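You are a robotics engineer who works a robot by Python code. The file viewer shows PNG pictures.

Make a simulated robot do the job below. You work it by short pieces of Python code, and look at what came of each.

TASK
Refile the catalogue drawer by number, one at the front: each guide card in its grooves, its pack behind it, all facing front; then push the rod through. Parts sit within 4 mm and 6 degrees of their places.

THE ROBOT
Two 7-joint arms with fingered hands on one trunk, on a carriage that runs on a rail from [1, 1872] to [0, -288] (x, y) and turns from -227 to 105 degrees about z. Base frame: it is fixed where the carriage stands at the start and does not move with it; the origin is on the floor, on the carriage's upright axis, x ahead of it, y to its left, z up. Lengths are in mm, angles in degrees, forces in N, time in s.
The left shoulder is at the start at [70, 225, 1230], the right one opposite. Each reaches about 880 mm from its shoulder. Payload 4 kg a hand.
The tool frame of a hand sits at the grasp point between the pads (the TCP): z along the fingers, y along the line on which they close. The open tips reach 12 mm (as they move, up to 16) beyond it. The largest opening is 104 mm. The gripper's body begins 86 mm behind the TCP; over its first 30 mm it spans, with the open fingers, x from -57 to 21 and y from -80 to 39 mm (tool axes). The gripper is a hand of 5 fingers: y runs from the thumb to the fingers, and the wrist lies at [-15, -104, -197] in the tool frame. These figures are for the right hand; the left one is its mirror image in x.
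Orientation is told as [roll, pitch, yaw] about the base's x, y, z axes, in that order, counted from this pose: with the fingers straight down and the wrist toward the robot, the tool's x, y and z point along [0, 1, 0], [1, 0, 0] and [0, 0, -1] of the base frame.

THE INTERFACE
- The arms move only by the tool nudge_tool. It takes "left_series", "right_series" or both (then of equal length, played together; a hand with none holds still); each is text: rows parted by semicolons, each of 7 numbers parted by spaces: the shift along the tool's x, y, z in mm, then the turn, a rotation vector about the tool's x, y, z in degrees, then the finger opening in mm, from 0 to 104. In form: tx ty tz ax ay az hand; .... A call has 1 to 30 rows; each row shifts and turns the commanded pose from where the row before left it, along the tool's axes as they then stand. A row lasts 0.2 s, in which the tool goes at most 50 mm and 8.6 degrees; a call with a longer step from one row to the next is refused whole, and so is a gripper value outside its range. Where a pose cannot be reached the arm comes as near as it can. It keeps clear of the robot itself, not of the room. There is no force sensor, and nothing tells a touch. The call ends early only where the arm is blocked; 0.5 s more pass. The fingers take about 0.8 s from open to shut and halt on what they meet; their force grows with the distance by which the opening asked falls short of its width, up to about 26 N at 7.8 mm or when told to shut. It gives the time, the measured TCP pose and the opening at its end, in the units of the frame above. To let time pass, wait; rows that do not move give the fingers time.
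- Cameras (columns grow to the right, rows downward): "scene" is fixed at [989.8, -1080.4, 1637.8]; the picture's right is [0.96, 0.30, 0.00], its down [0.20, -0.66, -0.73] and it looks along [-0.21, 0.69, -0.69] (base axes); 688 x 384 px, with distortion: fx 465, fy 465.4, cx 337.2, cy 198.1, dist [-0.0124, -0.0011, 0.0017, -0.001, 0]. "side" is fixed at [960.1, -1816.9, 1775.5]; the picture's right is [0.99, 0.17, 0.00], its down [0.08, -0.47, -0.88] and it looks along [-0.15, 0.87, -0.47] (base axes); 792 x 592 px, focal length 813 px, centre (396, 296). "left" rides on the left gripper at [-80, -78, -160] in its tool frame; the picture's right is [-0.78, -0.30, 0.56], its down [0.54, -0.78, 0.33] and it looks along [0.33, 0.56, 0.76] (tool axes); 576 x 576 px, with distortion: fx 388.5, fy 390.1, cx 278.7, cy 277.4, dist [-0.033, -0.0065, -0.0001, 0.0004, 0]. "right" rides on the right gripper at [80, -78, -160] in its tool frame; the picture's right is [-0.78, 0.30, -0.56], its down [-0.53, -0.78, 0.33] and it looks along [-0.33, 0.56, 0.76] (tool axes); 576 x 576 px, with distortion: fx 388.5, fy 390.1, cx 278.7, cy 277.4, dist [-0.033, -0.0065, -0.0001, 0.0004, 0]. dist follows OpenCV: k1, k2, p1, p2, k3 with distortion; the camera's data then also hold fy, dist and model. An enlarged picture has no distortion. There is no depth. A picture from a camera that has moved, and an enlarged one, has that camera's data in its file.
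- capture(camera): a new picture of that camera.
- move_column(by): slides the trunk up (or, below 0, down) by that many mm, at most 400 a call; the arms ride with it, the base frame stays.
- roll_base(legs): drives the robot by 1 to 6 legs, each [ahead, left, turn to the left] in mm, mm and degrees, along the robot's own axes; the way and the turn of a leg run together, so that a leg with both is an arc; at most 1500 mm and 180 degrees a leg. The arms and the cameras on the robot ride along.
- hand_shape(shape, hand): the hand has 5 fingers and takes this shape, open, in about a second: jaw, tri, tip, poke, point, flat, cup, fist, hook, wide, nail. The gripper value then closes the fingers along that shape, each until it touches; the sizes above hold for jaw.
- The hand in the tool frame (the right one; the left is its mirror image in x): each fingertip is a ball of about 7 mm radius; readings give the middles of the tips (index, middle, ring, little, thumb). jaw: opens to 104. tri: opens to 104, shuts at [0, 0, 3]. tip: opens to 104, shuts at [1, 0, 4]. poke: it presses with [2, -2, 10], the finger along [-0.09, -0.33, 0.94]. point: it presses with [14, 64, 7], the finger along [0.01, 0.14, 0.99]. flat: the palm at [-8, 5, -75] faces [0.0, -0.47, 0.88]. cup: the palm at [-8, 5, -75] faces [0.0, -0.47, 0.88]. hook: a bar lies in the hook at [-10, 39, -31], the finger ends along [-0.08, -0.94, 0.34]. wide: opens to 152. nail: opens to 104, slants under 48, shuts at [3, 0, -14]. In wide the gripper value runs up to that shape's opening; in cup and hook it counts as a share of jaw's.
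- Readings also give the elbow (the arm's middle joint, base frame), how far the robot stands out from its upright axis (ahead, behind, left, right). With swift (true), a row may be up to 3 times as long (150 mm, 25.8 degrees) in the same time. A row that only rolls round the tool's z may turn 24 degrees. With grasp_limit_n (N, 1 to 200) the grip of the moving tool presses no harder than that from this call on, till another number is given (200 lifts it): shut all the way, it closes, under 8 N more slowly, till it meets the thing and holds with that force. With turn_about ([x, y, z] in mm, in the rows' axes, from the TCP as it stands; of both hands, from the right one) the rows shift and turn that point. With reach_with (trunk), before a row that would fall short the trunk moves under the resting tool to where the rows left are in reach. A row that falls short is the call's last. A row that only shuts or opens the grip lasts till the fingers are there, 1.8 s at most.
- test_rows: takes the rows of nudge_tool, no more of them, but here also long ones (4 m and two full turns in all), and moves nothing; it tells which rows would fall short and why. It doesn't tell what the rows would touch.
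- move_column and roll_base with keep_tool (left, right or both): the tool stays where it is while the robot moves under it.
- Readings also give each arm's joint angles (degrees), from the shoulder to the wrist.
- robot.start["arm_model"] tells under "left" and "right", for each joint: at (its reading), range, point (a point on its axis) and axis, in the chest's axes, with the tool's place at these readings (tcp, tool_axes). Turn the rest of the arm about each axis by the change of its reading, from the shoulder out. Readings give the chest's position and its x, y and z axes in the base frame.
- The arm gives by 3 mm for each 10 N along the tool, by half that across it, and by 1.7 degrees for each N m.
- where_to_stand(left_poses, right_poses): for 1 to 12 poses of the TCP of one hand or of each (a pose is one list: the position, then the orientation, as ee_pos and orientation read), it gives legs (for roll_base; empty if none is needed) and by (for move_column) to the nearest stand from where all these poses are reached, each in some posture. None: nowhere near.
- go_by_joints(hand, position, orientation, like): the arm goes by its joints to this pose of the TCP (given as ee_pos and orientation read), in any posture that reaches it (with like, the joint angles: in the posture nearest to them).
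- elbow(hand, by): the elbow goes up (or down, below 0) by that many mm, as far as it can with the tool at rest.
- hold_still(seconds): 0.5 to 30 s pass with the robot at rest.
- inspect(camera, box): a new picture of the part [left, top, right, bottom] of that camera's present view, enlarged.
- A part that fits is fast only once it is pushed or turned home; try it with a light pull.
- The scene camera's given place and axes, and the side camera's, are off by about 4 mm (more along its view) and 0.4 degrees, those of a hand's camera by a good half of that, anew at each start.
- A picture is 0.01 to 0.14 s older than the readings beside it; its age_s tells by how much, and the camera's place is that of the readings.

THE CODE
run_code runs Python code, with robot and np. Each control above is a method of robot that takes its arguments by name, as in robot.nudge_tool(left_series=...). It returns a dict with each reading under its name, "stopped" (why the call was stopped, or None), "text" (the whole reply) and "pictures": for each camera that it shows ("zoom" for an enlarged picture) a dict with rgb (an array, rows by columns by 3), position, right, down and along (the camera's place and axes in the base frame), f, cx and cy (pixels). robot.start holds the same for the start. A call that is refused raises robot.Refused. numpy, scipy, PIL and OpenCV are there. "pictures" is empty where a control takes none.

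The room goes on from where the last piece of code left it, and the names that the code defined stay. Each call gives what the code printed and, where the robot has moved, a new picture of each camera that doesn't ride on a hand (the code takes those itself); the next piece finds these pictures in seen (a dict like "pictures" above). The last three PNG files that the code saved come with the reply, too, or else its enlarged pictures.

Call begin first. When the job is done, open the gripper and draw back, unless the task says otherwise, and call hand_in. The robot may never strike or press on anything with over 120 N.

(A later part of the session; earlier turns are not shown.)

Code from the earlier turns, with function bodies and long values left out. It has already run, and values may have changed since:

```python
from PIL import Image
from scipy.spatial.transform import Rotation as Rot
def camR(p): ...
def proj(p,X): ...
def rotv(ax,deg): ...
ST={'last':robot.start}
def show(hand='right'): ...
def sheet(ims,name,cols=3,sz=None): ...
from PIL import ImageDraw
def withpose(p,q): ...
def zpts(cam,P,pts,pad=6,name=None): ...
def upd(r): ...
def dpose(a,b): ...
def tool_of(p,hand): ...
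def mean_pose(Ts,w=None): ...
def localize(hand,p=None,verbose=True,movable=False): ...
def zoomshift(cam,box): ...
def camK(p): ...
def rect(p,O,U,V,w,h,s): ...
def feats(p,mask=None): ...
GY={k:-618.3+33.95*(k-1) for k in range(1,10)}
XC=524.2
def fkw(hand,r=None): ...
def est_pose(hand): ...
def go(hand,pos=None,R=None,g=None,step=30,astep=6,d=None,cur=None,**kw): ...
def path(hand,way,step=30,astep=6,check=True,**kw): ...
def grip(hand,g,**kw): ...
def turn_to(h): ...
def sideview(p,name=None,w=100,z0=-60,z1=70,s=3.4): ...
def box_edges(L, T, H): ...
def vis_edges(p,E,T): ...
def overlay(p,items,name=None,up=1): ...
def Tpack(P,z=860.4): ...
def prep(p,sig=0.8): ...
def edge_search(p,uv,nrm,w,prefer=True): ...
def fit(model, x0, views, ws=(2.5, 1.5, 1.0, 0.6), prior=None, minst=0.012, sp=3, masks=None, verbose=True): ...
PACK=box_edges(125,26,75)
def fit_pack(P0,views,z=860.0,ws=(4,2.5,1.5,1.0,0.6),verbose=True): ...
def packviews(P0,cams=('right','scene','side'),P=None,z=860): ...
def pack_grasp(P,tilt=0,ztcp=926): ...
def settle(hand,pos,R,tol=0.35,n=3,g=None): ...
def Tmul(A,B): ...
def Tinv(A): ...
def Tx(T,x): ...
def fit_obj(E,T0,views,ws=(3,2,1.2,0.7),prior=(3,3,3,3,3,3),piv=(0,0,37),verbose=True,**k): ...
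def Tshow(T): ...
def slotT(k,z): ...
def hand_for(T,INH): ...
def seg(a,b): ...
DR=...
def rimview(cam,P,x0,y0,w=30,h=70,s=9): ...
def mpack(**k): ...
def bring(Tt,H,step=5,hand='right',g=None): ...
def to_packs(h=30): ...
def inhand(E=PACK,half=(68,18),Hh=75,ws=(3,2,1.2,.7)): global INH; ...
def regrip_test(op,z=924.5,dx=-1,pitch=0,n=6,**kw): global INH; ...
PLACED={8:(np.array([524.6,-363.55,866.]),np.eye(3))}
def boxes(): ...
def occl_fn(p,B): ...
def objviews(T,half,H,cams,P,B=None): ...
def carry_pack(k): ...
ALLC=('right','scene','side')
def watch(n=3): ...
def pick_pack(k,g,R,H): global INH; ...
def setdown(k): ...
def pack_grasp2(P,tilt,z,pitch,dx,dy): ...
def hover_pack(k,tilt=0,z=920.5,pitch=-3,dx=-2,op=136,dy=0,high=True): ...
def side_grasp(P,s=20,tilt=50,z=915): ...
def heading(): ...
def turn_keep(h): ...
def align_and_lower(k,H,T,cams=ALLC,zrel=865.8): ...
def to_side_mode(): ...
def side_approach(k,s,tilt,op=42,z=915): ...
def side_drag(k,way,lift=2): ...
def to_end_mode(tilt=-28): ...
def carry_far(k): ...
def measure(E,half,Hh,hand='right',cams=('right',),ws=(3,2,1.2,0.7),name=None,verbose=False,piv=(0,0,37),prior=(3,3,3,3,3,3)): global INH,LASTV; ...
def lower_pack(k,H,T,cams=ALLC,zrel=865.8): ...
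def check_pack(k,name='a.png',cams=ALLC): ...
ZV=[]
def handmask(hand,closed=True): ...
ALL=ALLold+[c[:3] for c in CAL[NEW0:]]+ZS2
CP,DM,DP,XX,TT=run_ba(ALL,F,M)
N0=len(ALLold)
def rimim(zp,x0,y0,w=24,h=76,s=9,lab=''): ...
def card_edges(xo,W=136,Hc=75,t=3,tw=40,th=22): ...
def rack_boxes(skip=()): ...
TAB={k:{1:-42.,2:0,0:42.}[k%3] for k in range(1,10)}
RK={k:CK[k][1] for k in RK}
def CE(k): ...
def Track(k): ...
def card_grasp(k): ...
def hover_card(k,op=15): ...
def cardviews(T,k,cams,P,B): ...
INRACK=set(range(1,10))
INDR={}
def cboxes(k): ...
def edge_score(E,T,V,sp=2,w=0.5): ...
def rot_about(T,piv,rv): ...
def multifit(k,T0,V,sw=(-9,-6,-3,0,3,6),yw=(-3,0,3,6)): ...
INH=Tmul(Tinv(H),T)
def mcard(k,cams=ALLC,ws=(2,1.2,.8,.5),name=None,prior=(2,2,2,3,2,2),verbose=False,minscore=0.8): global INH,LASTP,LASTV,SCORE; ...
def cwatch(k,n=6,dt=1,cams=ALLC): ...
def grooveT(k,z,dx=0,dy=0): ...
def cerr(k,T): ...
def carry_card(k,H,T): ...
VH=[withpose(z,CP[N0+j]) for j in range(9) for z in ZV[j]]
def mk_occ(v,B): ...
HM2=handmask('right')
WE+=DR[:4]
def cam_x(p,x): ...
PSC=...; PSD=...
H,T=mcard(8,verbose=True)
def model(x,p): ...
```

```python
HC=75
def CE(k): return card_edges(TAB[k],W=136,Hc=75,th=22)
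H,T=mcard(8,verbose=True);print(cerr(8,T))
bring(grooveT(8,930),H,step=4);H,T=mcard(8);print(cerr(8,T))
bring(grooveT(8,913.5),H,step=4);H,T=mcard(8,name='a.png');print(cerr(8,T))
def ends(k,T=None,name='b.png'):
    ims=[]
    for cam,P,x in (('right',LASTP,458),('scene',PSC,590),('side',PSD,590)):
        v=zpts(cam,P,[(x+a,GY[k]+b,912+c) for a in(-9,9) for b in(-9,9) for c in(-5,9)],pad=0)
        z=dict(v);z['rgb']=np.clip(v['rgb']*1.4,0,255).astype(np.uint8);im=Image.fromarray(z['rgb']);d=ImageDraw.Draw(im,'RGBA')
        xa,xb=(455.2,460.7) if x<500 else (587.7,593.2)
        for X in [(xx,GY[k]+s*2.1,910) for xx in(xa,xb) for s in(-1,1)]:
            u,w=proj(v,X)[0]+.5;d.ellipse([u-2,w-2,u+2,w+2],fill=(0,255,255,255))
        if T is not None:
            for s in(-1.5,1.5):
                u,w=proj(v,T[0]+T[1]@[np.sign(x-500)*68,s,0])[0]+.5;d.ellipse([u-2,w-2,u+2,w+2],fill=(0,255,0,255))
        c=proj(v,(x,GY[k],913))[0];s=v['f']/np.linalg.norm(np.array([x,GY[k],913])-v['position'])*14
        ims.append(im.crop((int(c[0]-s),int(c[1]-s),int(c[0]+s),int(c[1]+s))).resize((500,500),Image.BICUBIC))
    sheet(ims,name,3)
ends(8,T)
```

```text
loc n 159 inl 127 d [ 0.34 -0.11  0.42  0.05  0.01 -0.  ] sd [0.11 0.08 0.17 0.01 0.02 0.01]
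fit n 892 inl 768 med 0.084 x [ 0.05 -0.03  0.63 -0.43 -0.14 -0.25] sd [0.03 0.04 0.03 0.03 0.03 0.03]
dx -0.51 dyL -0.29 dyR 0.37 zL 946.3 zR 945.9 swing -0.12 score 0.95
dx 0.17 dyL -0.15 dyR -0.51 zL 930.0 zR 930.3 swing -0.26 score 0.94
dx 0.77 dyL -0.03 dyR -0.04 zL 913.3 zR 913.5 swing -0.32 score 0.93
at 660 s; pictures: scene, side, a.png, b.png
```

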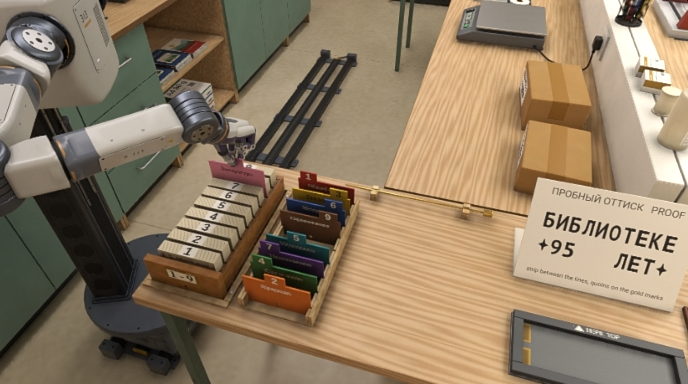

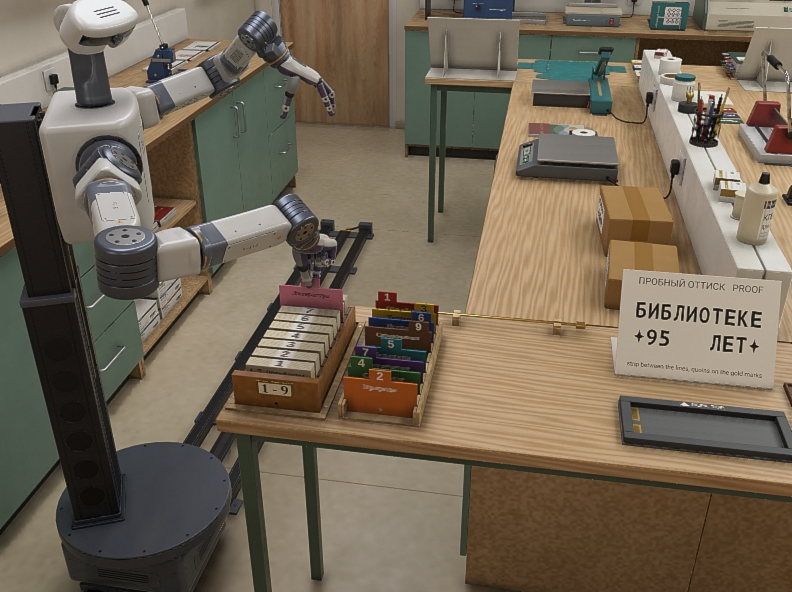

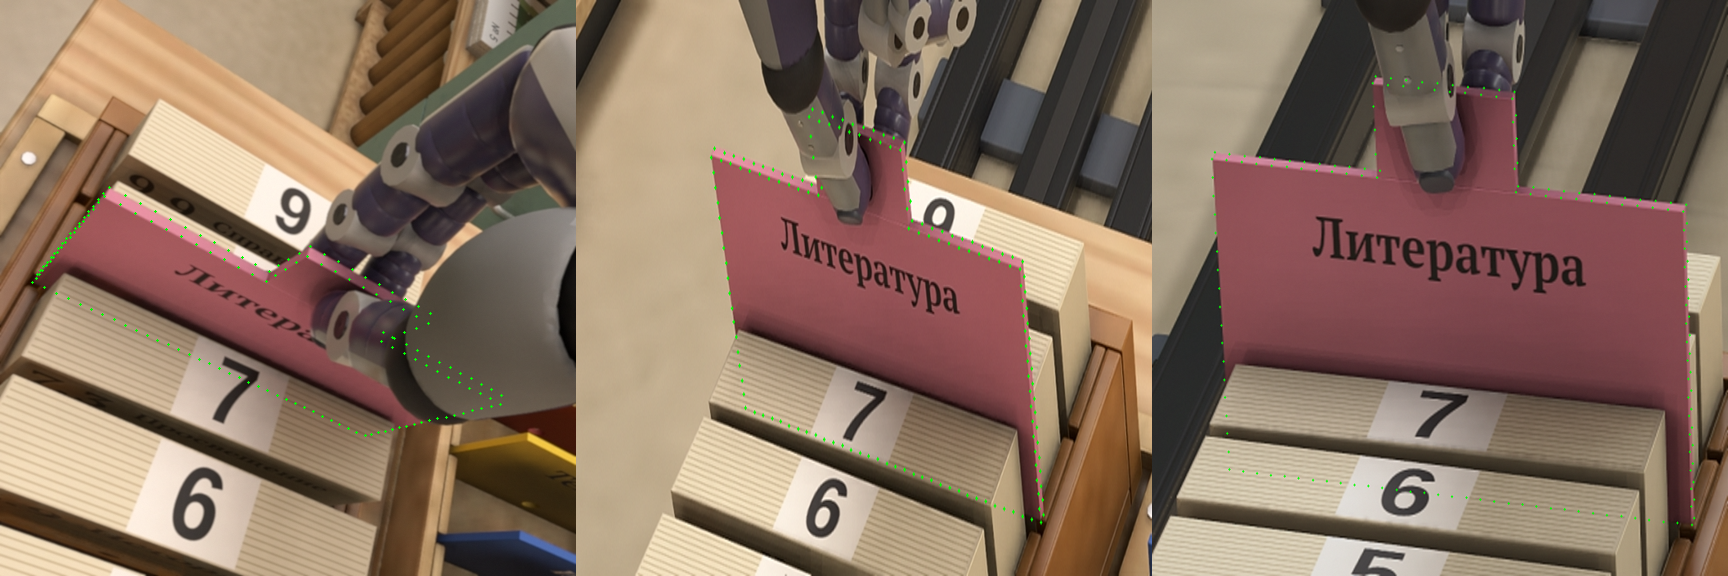

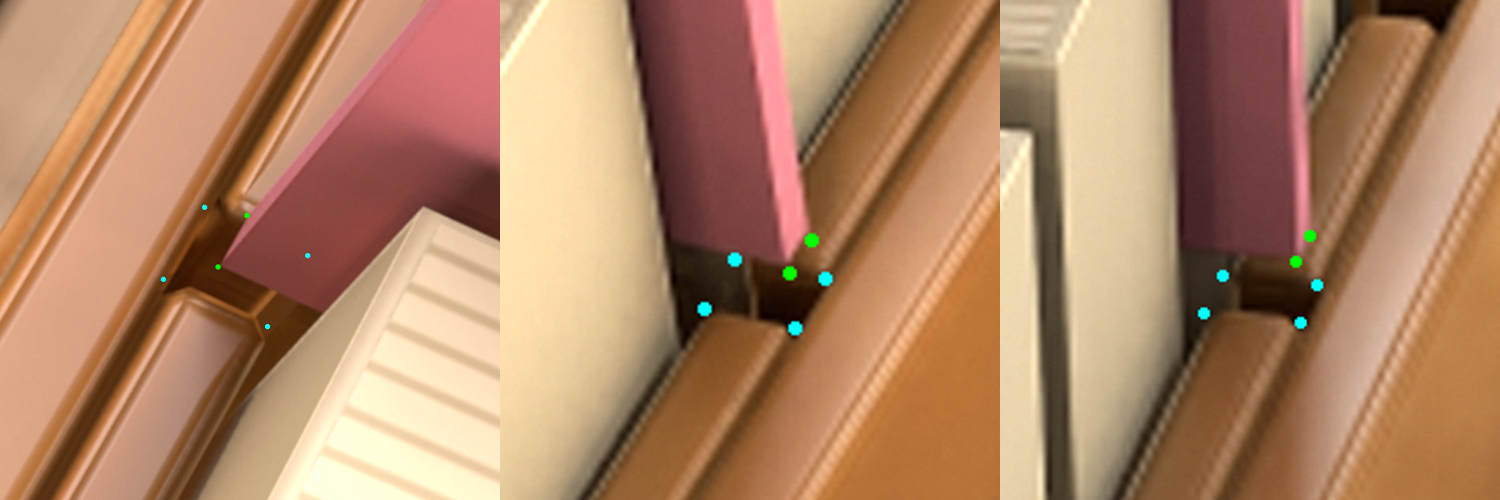

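```python
go('right',d=(-0.6,0,-1));H,T=mcard(8);print(cerr(8,T))
go('right',d=(0,0,-7),step=1.4);H,T=mcard(8,name='a.png');print(cerr(8,T),H[0]);ends(8,T)
```

```text
dx 0.89 dyL -0.25 dyR -0.56 zL 912.0 zR 912.4 swing -0.42 score 0.94
dx 0.19 dyL -0.36 dyR -0.75 zL 905.8 zR 906.0 swing -0.42 score 0.93 [ 524.24 -379.78  995.72]
at 661 s; pictures: scene, side, a.png, b.png
```

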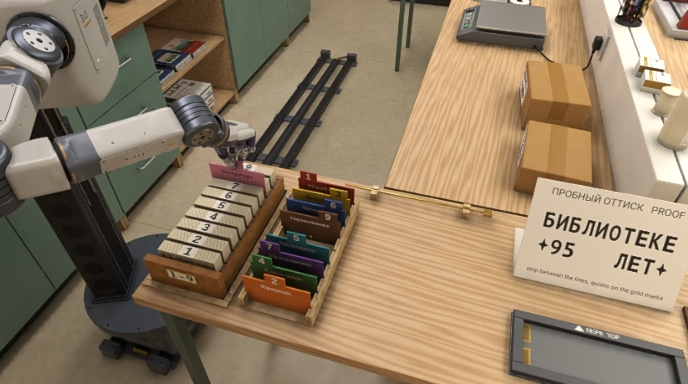

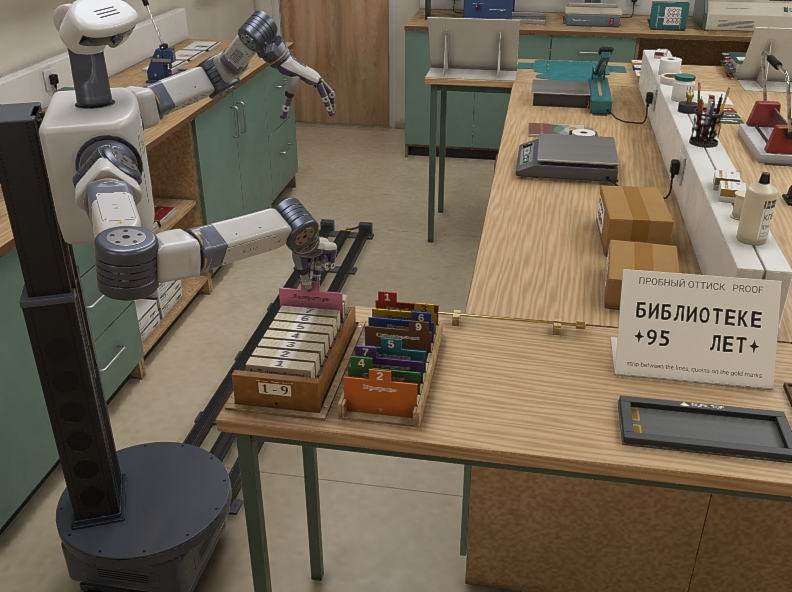

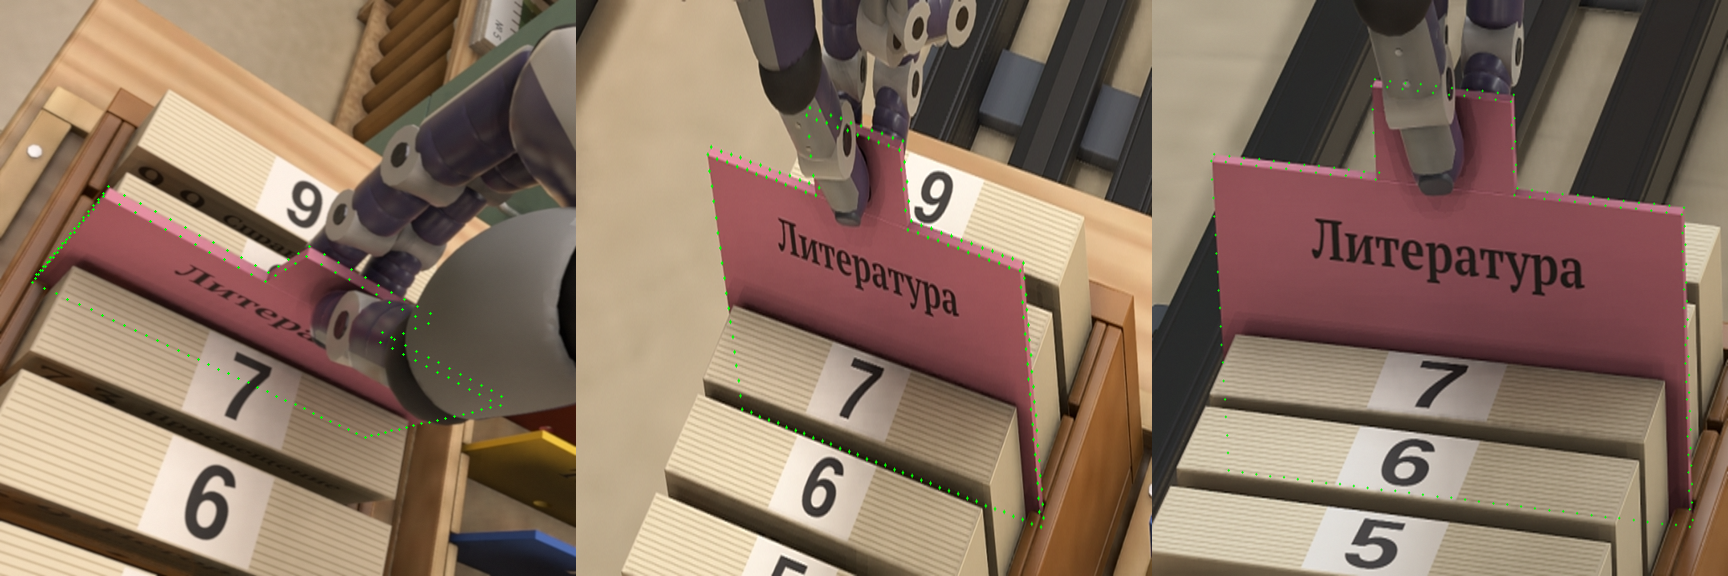

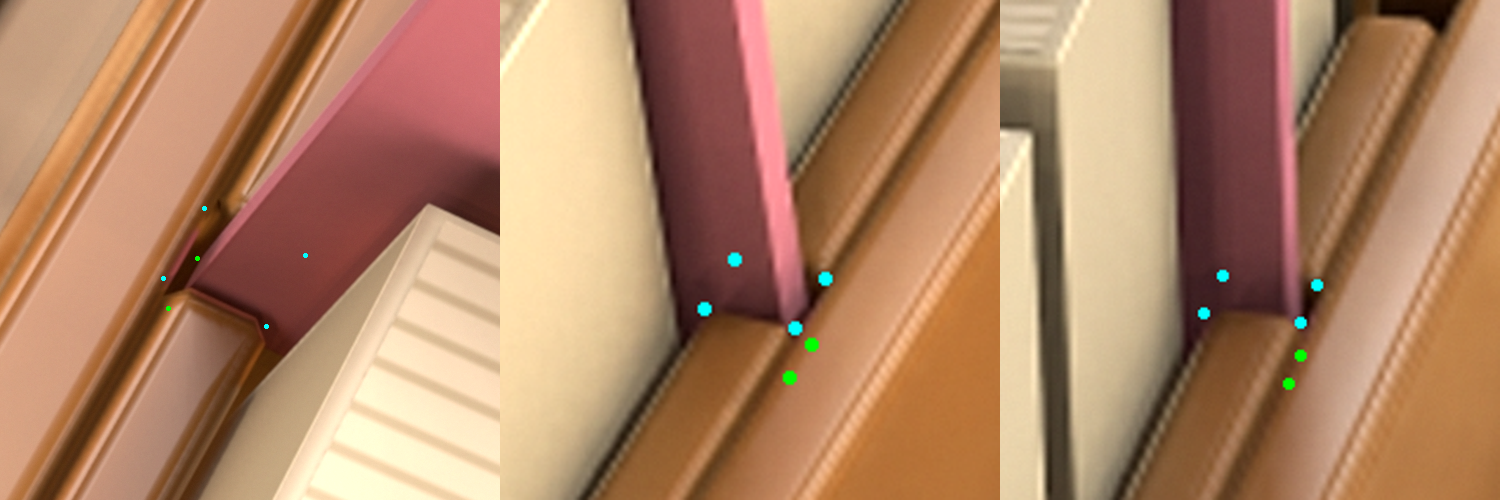

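```python
def seat_card(k,H,T):
    top=T[0]+T[1]@[TAB[k],0,87]
    go('right',d=(np.clip(XC+TAB[k]-top[0],-1,1),np.clip(GY[k]-top[1],-1.5,1.5),-(T[0][2]-886)),step=4)
    H,T=mcard(k,minscore=0.6);print(cerr(k,T))
    if T[0][2]>890: print('jammed?');return False
    top=T[0]+T[1]@[TAB[k],0,87]
    go('right',d=(np.clip(XC+TAB[k]-top[0],-1,1),np.clip(GY[k]-top[1],-1.5,1.5),-(T[0][2]-866.4)),step=4)
    H,T=mcard(k,minscore=0.6);print(cerr(k,T),H[0])
    if T[0][2]>869: print('not down');return False
    grip('right',13);go('right',d=(0,0,32),step=8);INDR[k]=None
    return True
def check_card(k,name='a.png'):
    global SCORE
    P=localize('right',movable=True,verbose=False);T0=grooveT(k,866.6);V=cardviews(T0,k,ALLC,P,cboxes(k))
    T=fit_obj(CE(k),T0,V,ws=(2,1.2,.8,.5),piv=(0,0,75),prior=(2,2,2,.5,1,1),sp=2,verbose=False);SCORE=edge_score(CE(k),T,V);print('card',k,cerr(k,T));INDR[k]=T
    if name: sheet([overlay(v,[(CE(k),T,(0,255,0,255))]) for v in V],name,3,(576,576))
if seat_card(8,H,T): check_card(8)
```

```text
dx 0.35 dyL -0.10 dyR -0.55 zL 885.4 zR 885.8 swing -0.37 score 0.92
dx -0.38 dyL -0.29 dyR -0.21 zL 866.9 zR 866.8 swing -0.25 score 0.93 [ 523.77 -379.89  956.35]
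card 8 dx -0.36 dyL 0.50 dyR 0.17 zL 866.6 zR 866.7 swing 0.13 score 0.97
at 667 s; pictures: scene, side, a.png
```

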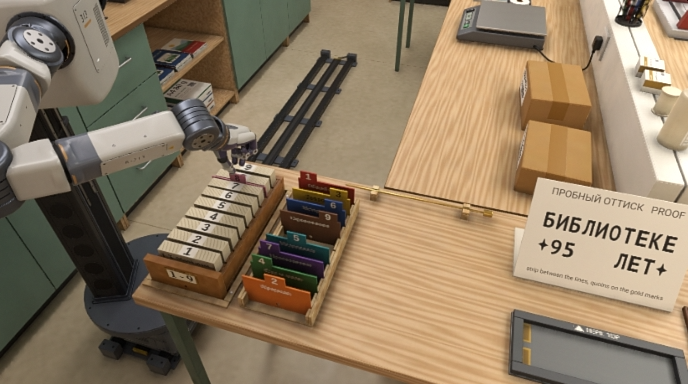

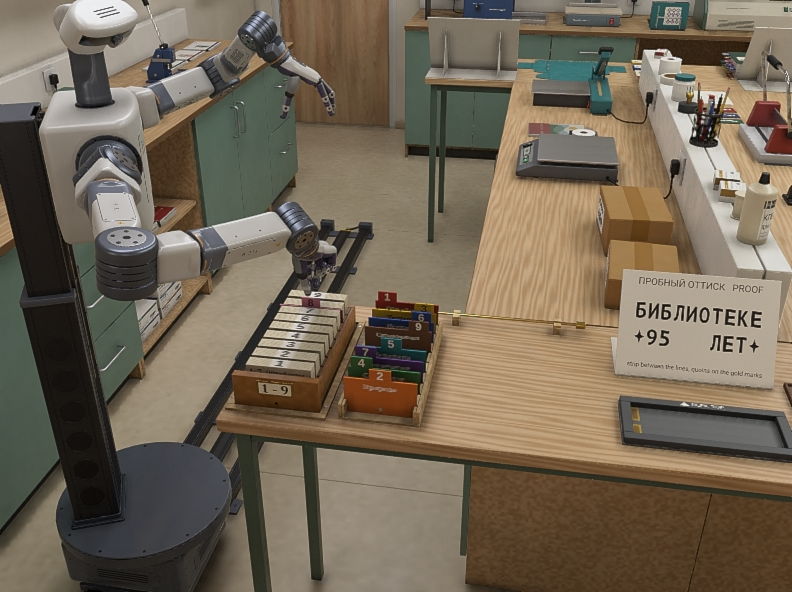

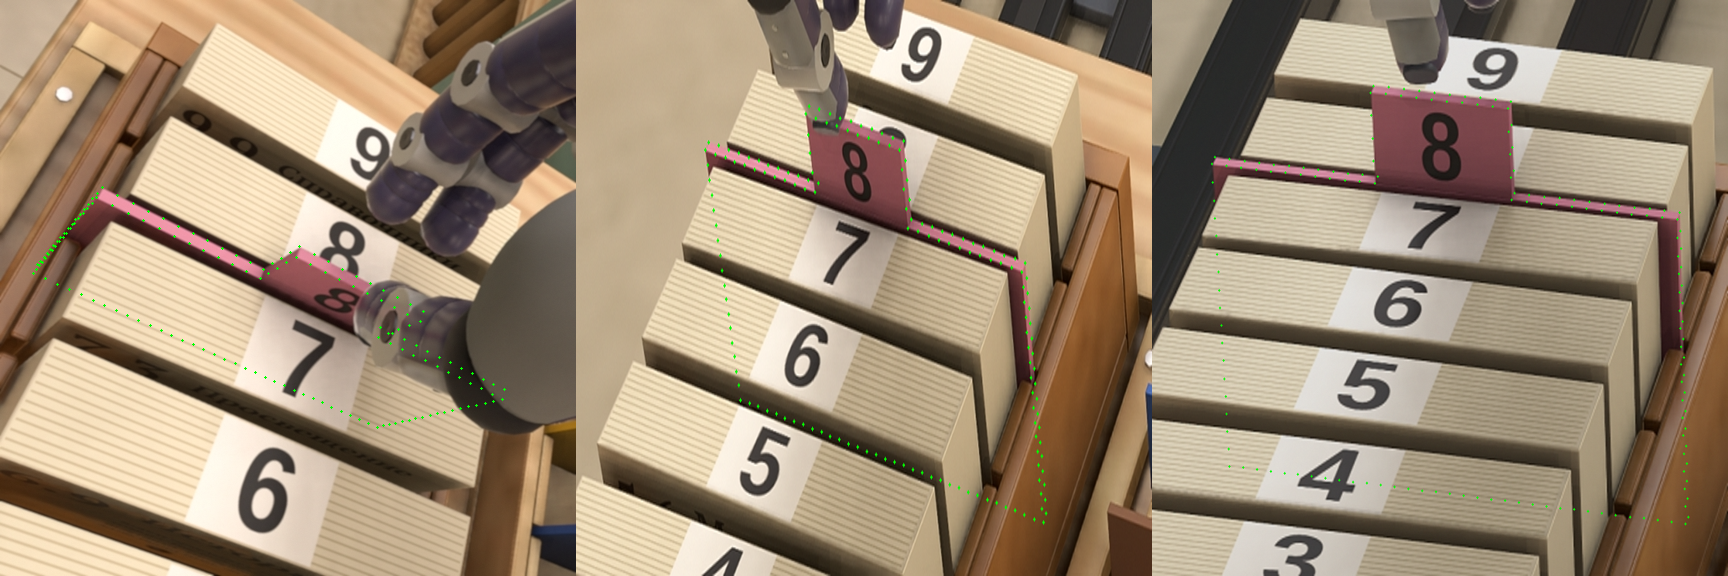

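```python
def Track(k): return np.array([718.9,RK[k],866.7]),np.eye(3)
def pick_card(k,force=7):
    global INH
    H=hover_card(k);g,R=card_grasp(k)
    if np.abs(H[0]-g)[:2].max()>0.6: go('right',g,R,cur=H)
    r=grip('right',0,grasp_limit_n=force);upd(robot.hold_still(seconds=1.0));r=ST['last'];print(r['right_opening'],r['right_fingertips'][:2],r['right_fingertips'][4])
    H=tool_of(localize('right',movable=True,verbose=False),'right');INH=Tmul(Tinv(H),Track(k))
    go('right',d=(0,0,14),step=4);H,T=mcard(k,minscore=0.7);print(Tshow(T),H[0],round(SCORE,2))
    if T[0][2]<876: print('not lifted');return None
    go('right',d=(0,0,22),step=5);prev=None
    for i in range(8):
        upd(robot.hold_still(seconds=1.0));H,T=mcard(k,name='a.png',ws=(3,2,1.2,.8,.5));print(Tshow(T),round(SCORE,2))
        if prev is not None and SCORE>0.8 and np.abs(dpose(T,prev)).max()<0.3: return H,T
        prev=T
    print('not settled');return None
def enter_card(k,H,T):
    bring(grooveT(k,946),H,step=5);H,T=mcard(k);print(cerr(k,T))
    def errs(T):
        L=T[0]+T[1]@[-68,0,0];Rr=T[0]+T[1]@[68,0,0];return T[0][0]-XC,L[1]-GY[k],Rr[1]-GY[k],L[2],Rr[2]
    for i in range(3):
        e=errs(T)
        if abs(e[0])<1.5 and max(abs(e[1]),abs(e[2]))<1.2: break
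        bring(grooveT(k,946),H,step=5);H,T=mcard(k);print(cerr(k,T))
    else: print('not aligned high');return None
    bring(grooveT(k,928),H,step=4);H,T=mcard(k);print(cerr(k,T))
    bring(grooveT(k,914),H,step=4);H,T=mcard(k);print(cerr(k,T))
    for i in range(6):
        e=errs(T)
        if abs(e[0])<0.55 and max(abs(e[1]),abs(e[2]))<0.4 and abs(e[3]-e[4])<1.5: break
        Hn=hand_for(grooveT(k,913.3),INH);d=dpose(Hn,H)*0.8
        go('right',H[0]+d[:3],Rot.from_rotvec(np.radians(d[3:])).as_matrix()@H[1],cur=H,step=3);H,T=mcard(k);print(' fine',cerr(k,T))
    ends(k,T,'b.png')
    go('right',d=(0,0,-(T[0][2]-906)),step=1.4);H,T=mcard(k,name='a.png');print(cerr(k,T),H[0]);e=errs(T)
    if max(e[3],e[4])>908.3 or max(abs(e[1]),abs(e[2]))>1.5: print('not entered');ends(k,T,'c.png');return None
    return H,T
def do_card(k):
    global HT
    HT=pick_card(k)
    if HT is None: return False
    HT=carry_card(k,*HT);HT=enter_card(k,*HT)
    if HT is None: return False
    if seat_card(k,*HT): check_card(k);return True
    return False
print(do_card(5))
```

```text
loc n 145 inl 97 d [ 0.37  0.11 -0.52  0.02  0.06 -0.  ] sd [0.15 0.19 0.22 0.02 0.02 0.01]
[ 0.24  0.86 22.97  0.26  0.26 -0.17]
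err [ 0.01  0.76 -0.36 -0.01  0.17 -0.04]
0.0 [[9.2, 5.5, 4.8], [-10.0, 6.8, 4.6]] [-0.3, -7.6, 3.5]
[ 720.04 -511.87  881.23    1.72   -0.27    0.43] [ 718.46 -513.78  970.97] 0.95
score 0.6 -> multistart
scores [np.float64(0.91), np.float64(0.8), np.float64(0.73), np.float64(0.73), np.float64(0.7), np.float64(0.67)]
[ 717.74 -517.85  903.39   -2.81    1.46   10.9 ] 0.94
[ 717.7  -519.02  903.69   -4.48    1.33    8.19] 0.83
[ 718.19 -520.46  904.03   -4.95    1.01    7.01] 0.94
[ 718.22 -520.51  904.07   -4.96    1.01    7.02] 0.94
dx -1.36 dyL 0.94 dyR -4.47 zL 967.7 zR 967.7 swing -0.88 score 0.95
dx 1.18 dyL -1.97 dyR -1.34 zL 946.5 zR 947.0 swing -0.24 score 0.95
dx 0.72 dyL 0.49 dyR 1.02 zL 945.8 zR 945.9 swing 0.23 score 0.95
dx -1.82 dyL -0.47 dyR 0.10 zL 928.0 zR 927.1 swing -0.06 score 0.93
dx 0.38 dyL 0.18 dyR -0.50 zL 914.5 zR 914.7 swing 0.03 score 0.93
 fine dx 0.49 dyL 0.21 dyR -0.50 zL 913.8 zR 914.0 swing 0.10 score 0.92
 fine dx 0.23 dyL 0.15 dyR 0.48 zL 912.7 zR 913.1 swing -0.26 score 0.93
 fine dx -0.17 dyL -0.41 dyR 0.07 zL 913.4 zR 913.2 swing -0.22 score 0.92
 fine dx -0.58 dyL -0.28 dyR 0.34 zL 913.2 zR 912.2 swing -0.07 score 0.93
 fine dx -0.07 dyL 0.61 dyR 0.05 zL 913.8 zR 913.9 swing 0.15 score 0.93
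 fine dx -0.10 dyL 0.19 dyR -0.50 zL 914.0 zR 914.1 swing 0.03 score 0.93
dx -0.03 dyL 0.16 dyR -0.53 zL 905.9 zR 906.0 swing -0.02 score 0.93 [ 522.89 -482.18  994.71]
dx -0.06 dyL -0.01 dyR -0.73 zL 886.0 zR 886.0 swing -0.14 score 0.92
dx 0.73 dyL 0.29 dyR -0.11 zL 866.7 zR 866.7 swing 0.35 score 0.93 [ 523.48 -482.26  955.87]
card 5 dx 0.54 dyL 0.57 dyR 0.65 zL 866.7 zR 866.5 swing 0.14 score 0.96
True
at 699 s; pictures: scene, side, b.png, a.png
```

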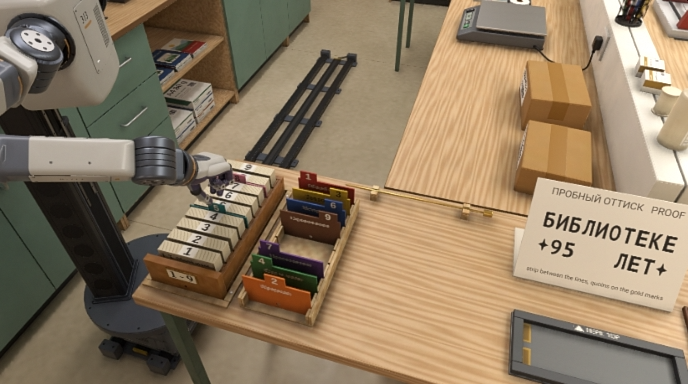

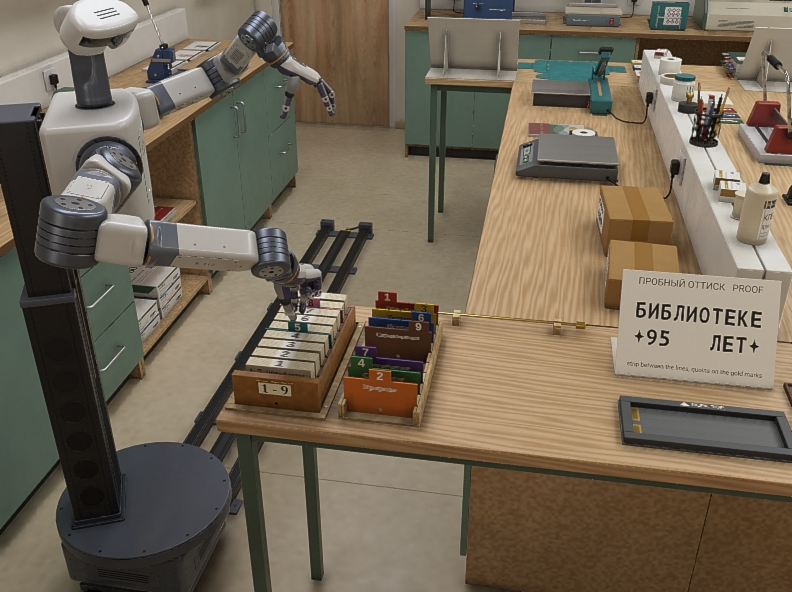

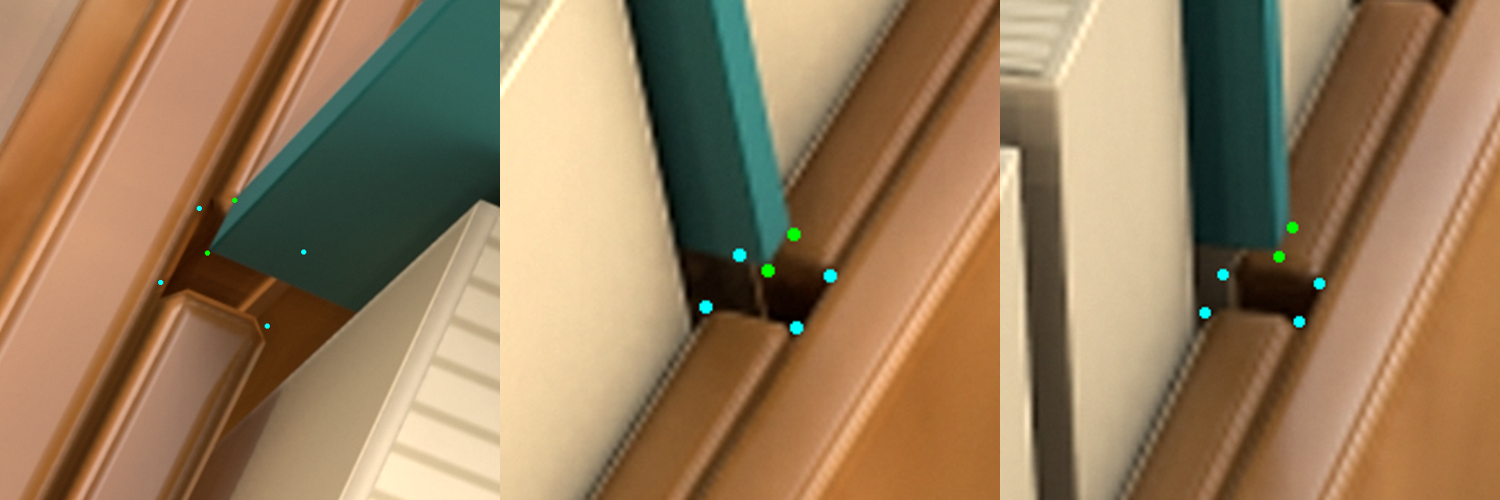

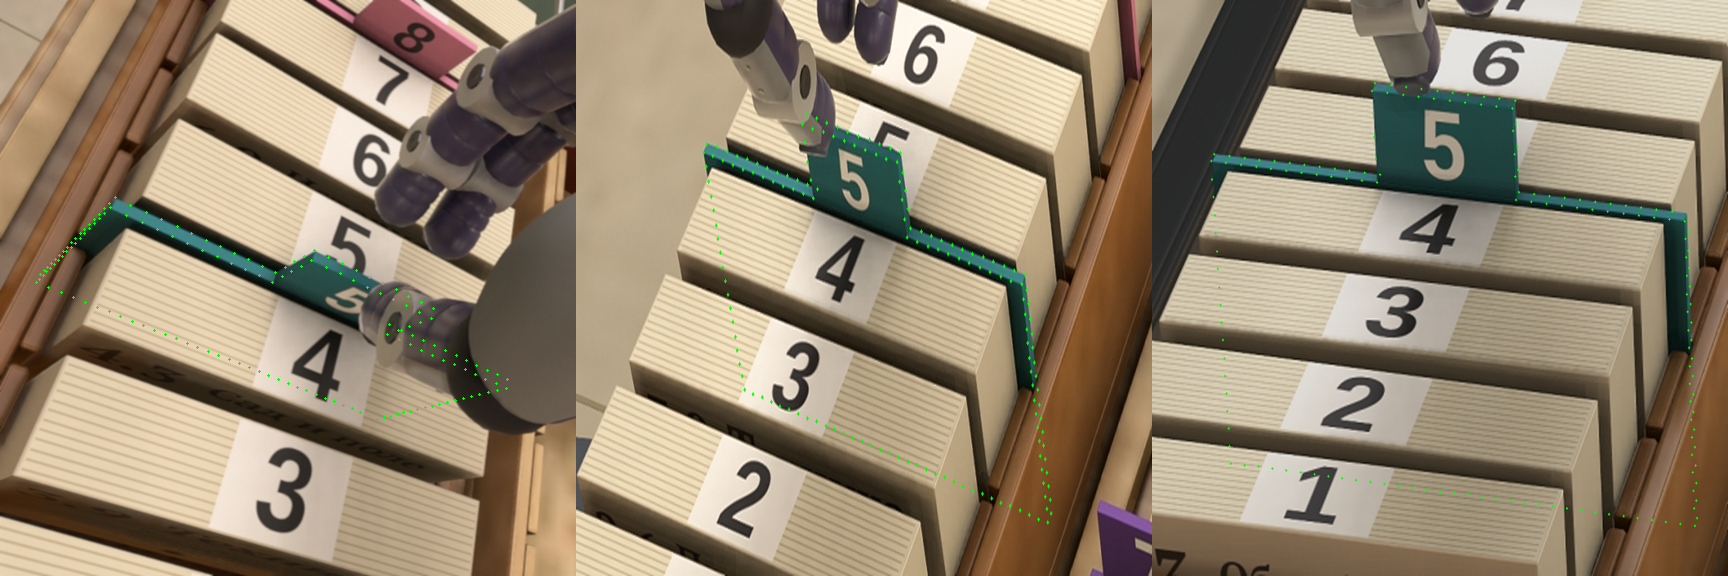

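```python
import inspect as _i
print(INDR, INRACK)
ok=do_card(2)
print(ok)
```

```text
{8: (array([ 523.84, -380.32,  866.68]), array([[ 1.,  0., -0.],
       [-0.,  1., -0.],
       [ 0.,  0.,  1.]])), 5: (array([ 524.74, -481.89,  866.65]), array([[ 1., -0.,  0.],
       [ 0.,  1., -0.],
       [-0.,  0.,  1.]]))} {1, 2, 3, 4, 6, 7, 9}
loc n 151 inl 95 d [ 0.7   0.88  0.09 -0.01  0.07 -0.03] sd [0.16 0.14 0.2  0.02 0.03 0.01]
[ 0.26  1.21 25.71 -0.02 -0.05 -0.01]
err [ 0.38 -0.46  0.2  -0.05 -0.18 -0.01]
0.2 [[9.7, 5.7, 3.9], [-9.0, 6.8, 4.2]] [0.2, -8.2, 2.8]
[ 718.58 -623.37  881.1     0.35    0.53    0.23] [ 718.33 -624.04  971.14] 0.92
[ 717.9  -626.07  903.17   -0.72    1.23    0.61] 0.95
[ 717.87 -626.08  903.07   -0.73    1.22    0.58] 0.94
dx -1.81 dyL -6.80 dyR -3.90 zL 969.3 zR 967.6 swing -3.63 score 0.92
dx 0.56 dyL 0.78 dyR -1.11 zL 946.6 zR 946.2 swing -0.10 score 0.94
dx -2.11 dyL -0.65 dyR -0.16 zL 927.2 zR 926.5 swing -0.10 score 0.92
dx 3.35 dyL 2.28 dyR -0.79 zL 913.0 zR 917.0 swing 0.47 score 0.93
 fine dx 0.28 dyL 0.08 dyR -1.32 zL 913.5 zR 914.0 swing 0.09 score 0.93
 fine dx 0.30 dyL 0.04 dyR -0.30 zL 913.4 zR 913.8 swing -0.08 score 0.93
dx 0.49 dyL -0.51 dyR 0.35 zL 905.0 zR 905.1 swing -0.46 score 0.92 [ 523.45 -583.57  994.29]
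dx -0.48 dyL -0.61 dyR 0.16 zL 886.7 zR 886.5 swing -0.09 score 0.92
dx 2.92 dyL 0.91 dyR -1.26 zL 863.6 zR 867.5 swing -0.91 score 0.89 [ 523.74 -583.61  955.84]
card 2 dx 0.65 dyL 0.39 dyR 0.39 zL 866.9 zR 866.7 swing 0.01 score 0.96
True
at 727 s; pictures: scene, side, b.png, a.png
```

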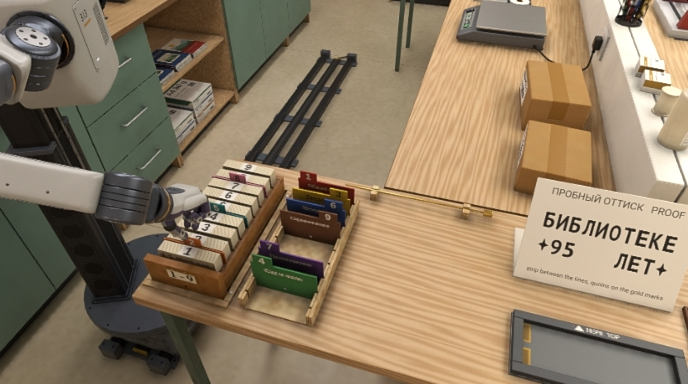

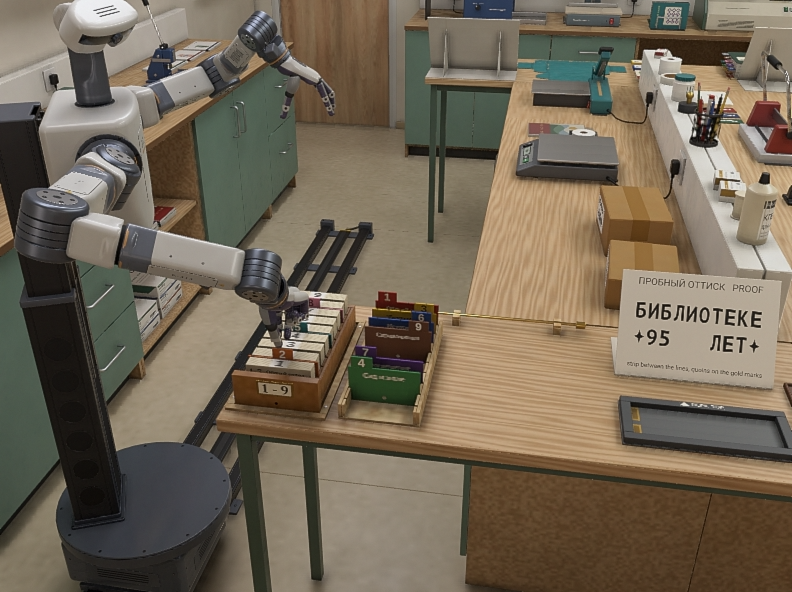

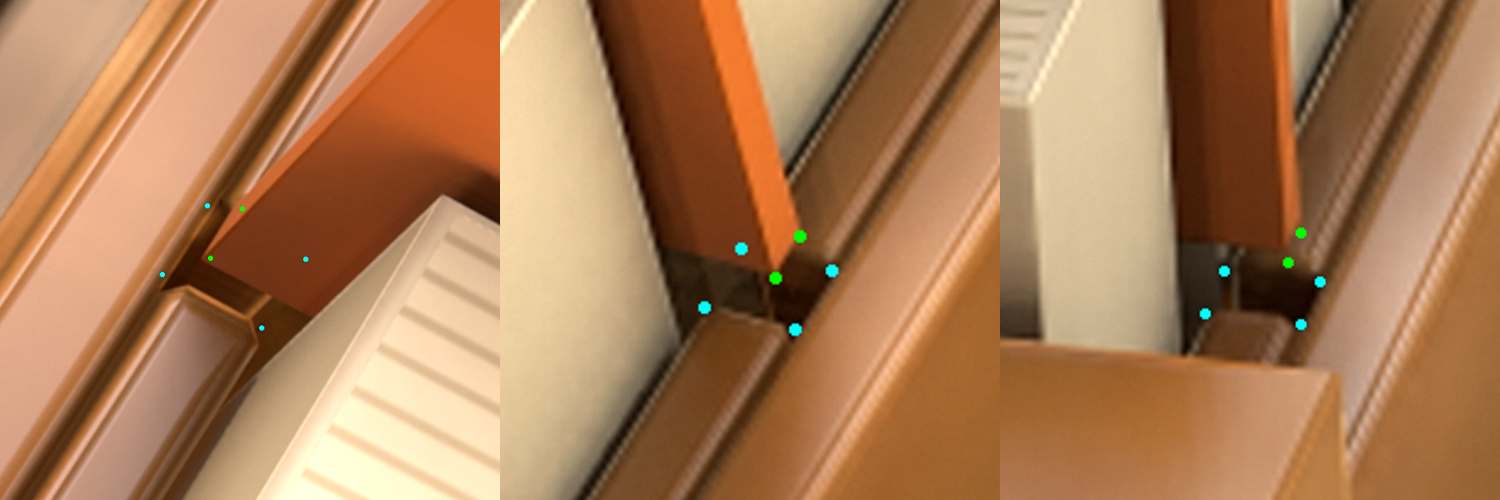

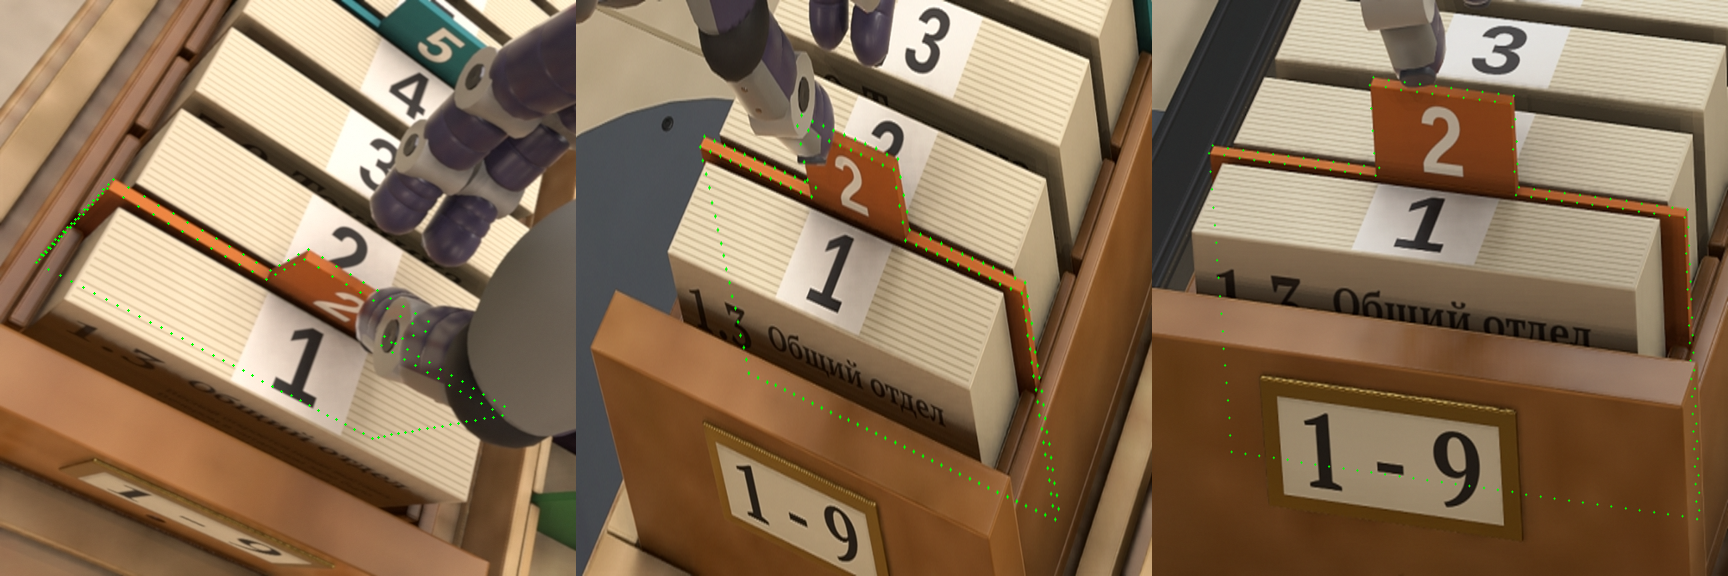

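```python
HT=pick_card(9)
```

```text
loc n 127 inl 88 d [-0.01  0.3   0.41 -0.02  0.03 -0.02] sd [0.14 0.14 0.22 0.02 0.03 0.01]
[ 0.35 -0.17 23.29  0.08 -0.15  0.2 ]
err [-0.51 -0.32  0.84  0.08 -0.18  0.22]
1.9 [[8.5, 6.7, 4.5], [-8.8, 6.2, 3.6]] [-0.3, -7.6, 1.8]
[ 720.31 -438.53  881.53    0.58   -0.35   -0.23] [ 759.71 -438.87  972.07] 0.97
[ 723.65 -441.02  901.61   -2.32   -2.51   -2.85] 0.97
[ 723.62 -440.95  901.54   -2.31   -2.49   -2.86] 0.98
at 738 s; pictures: scene, side, a.png
```

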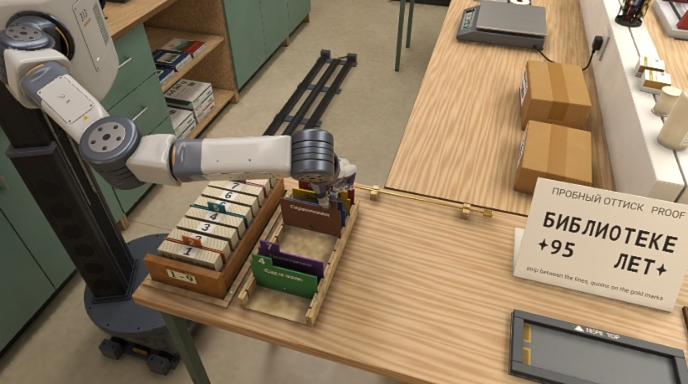

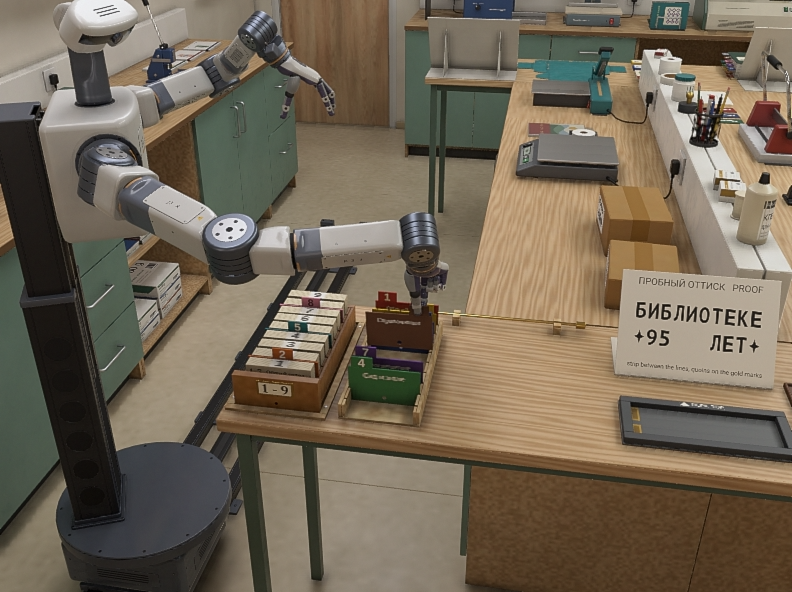

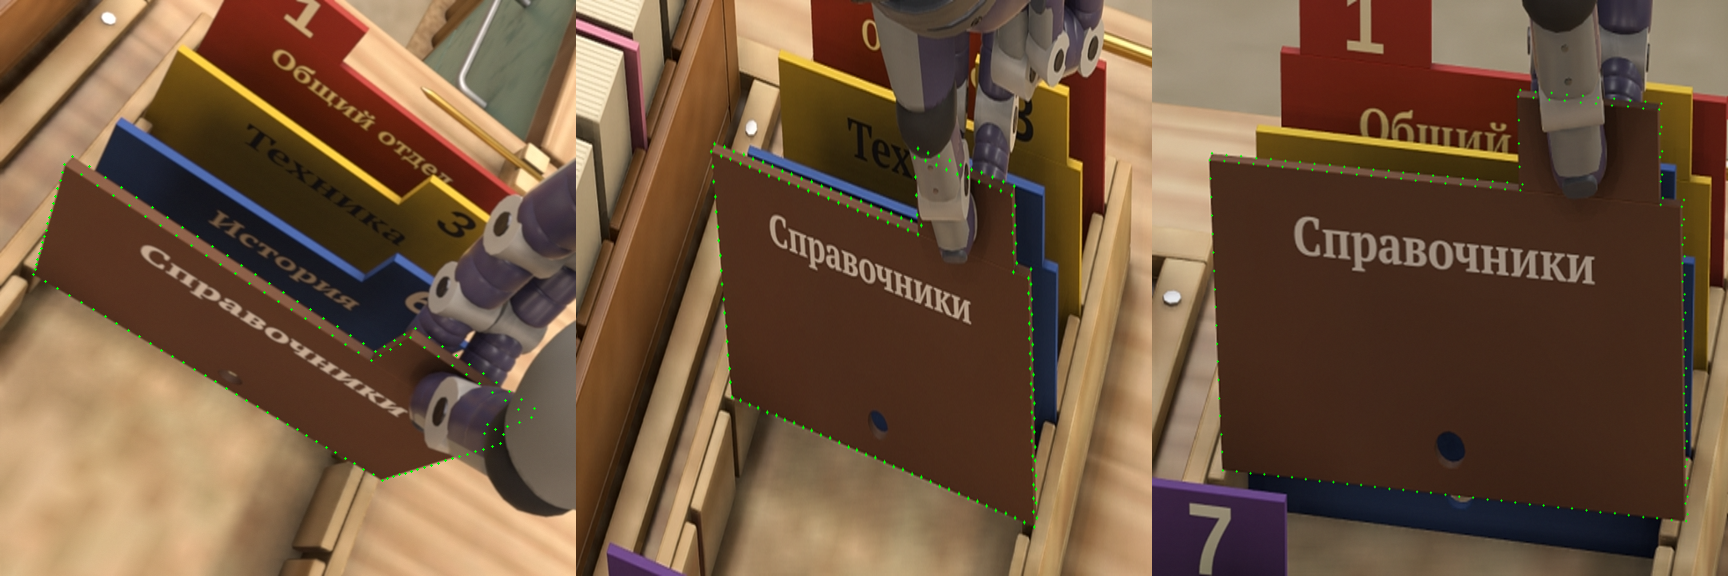

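```python
HT=carry_card(9,*HT)
HT2=enter_card(9,*HT)
print(HT2 is not None)
```

```text
dx 0.98 dyL 1.16 dyR 0.47 zL 967.1 zR 968.0 swing 0.00 score 0.96
dx -0.88 dyL -2.15 dyR -0.68 zL 946.6 zR 946.5 swing -0.56 score 0.92
dx -0.02 dyL 0.00 dyR 0.15 zL 946.0 zR 946.0 swing 0.00 score 0.93
dx 0.23 dyL -0.05 dyR -0.43 zL 927.8 zR 927.9 swing -0.17 score 0.95
dx 0.40 dyL -0.63 dyR -2.13 zL 914.2 zR 914.7 swing -1.03 score 0.95
 fine dx 0.27 dyL 0.45 dyR 0.25 zL 912.8 zR 913.1 swing -0.11 score 0.94
 fine dx 0.51 dyL -0.27 dyR -0.62 zL 912.2 zR 913.0 swing -0.57 score 0.94
 fine dx -0.03 dyL -0.10 dyR -0.45 zL 913.0 zR 912.8 swing 0.11 score 0.95
 fine dx -0.89 dyL -0.43 dyR -0.52 zL 913.8 zR 913.4 swing 0.13 score 0.95
 fine dx -0.30 dyL 0.97 dyR 0.73 zL 913.8 zR 913.6 swing 0.22 score 0.94
 fine dx 0.08 dyL -0.50 dyR -0.13 zL 913.5 zR 913.6 swing -0.29 score 0.94
dx 0.47 dyL -0.64 dyR -0.35 zL 905.6 zR 905.7 swing -0.24 score 0.94 [ 564.7  -345.79  996.37]
True
at 751 s; pictures: scene, side, b.png, a.png
```

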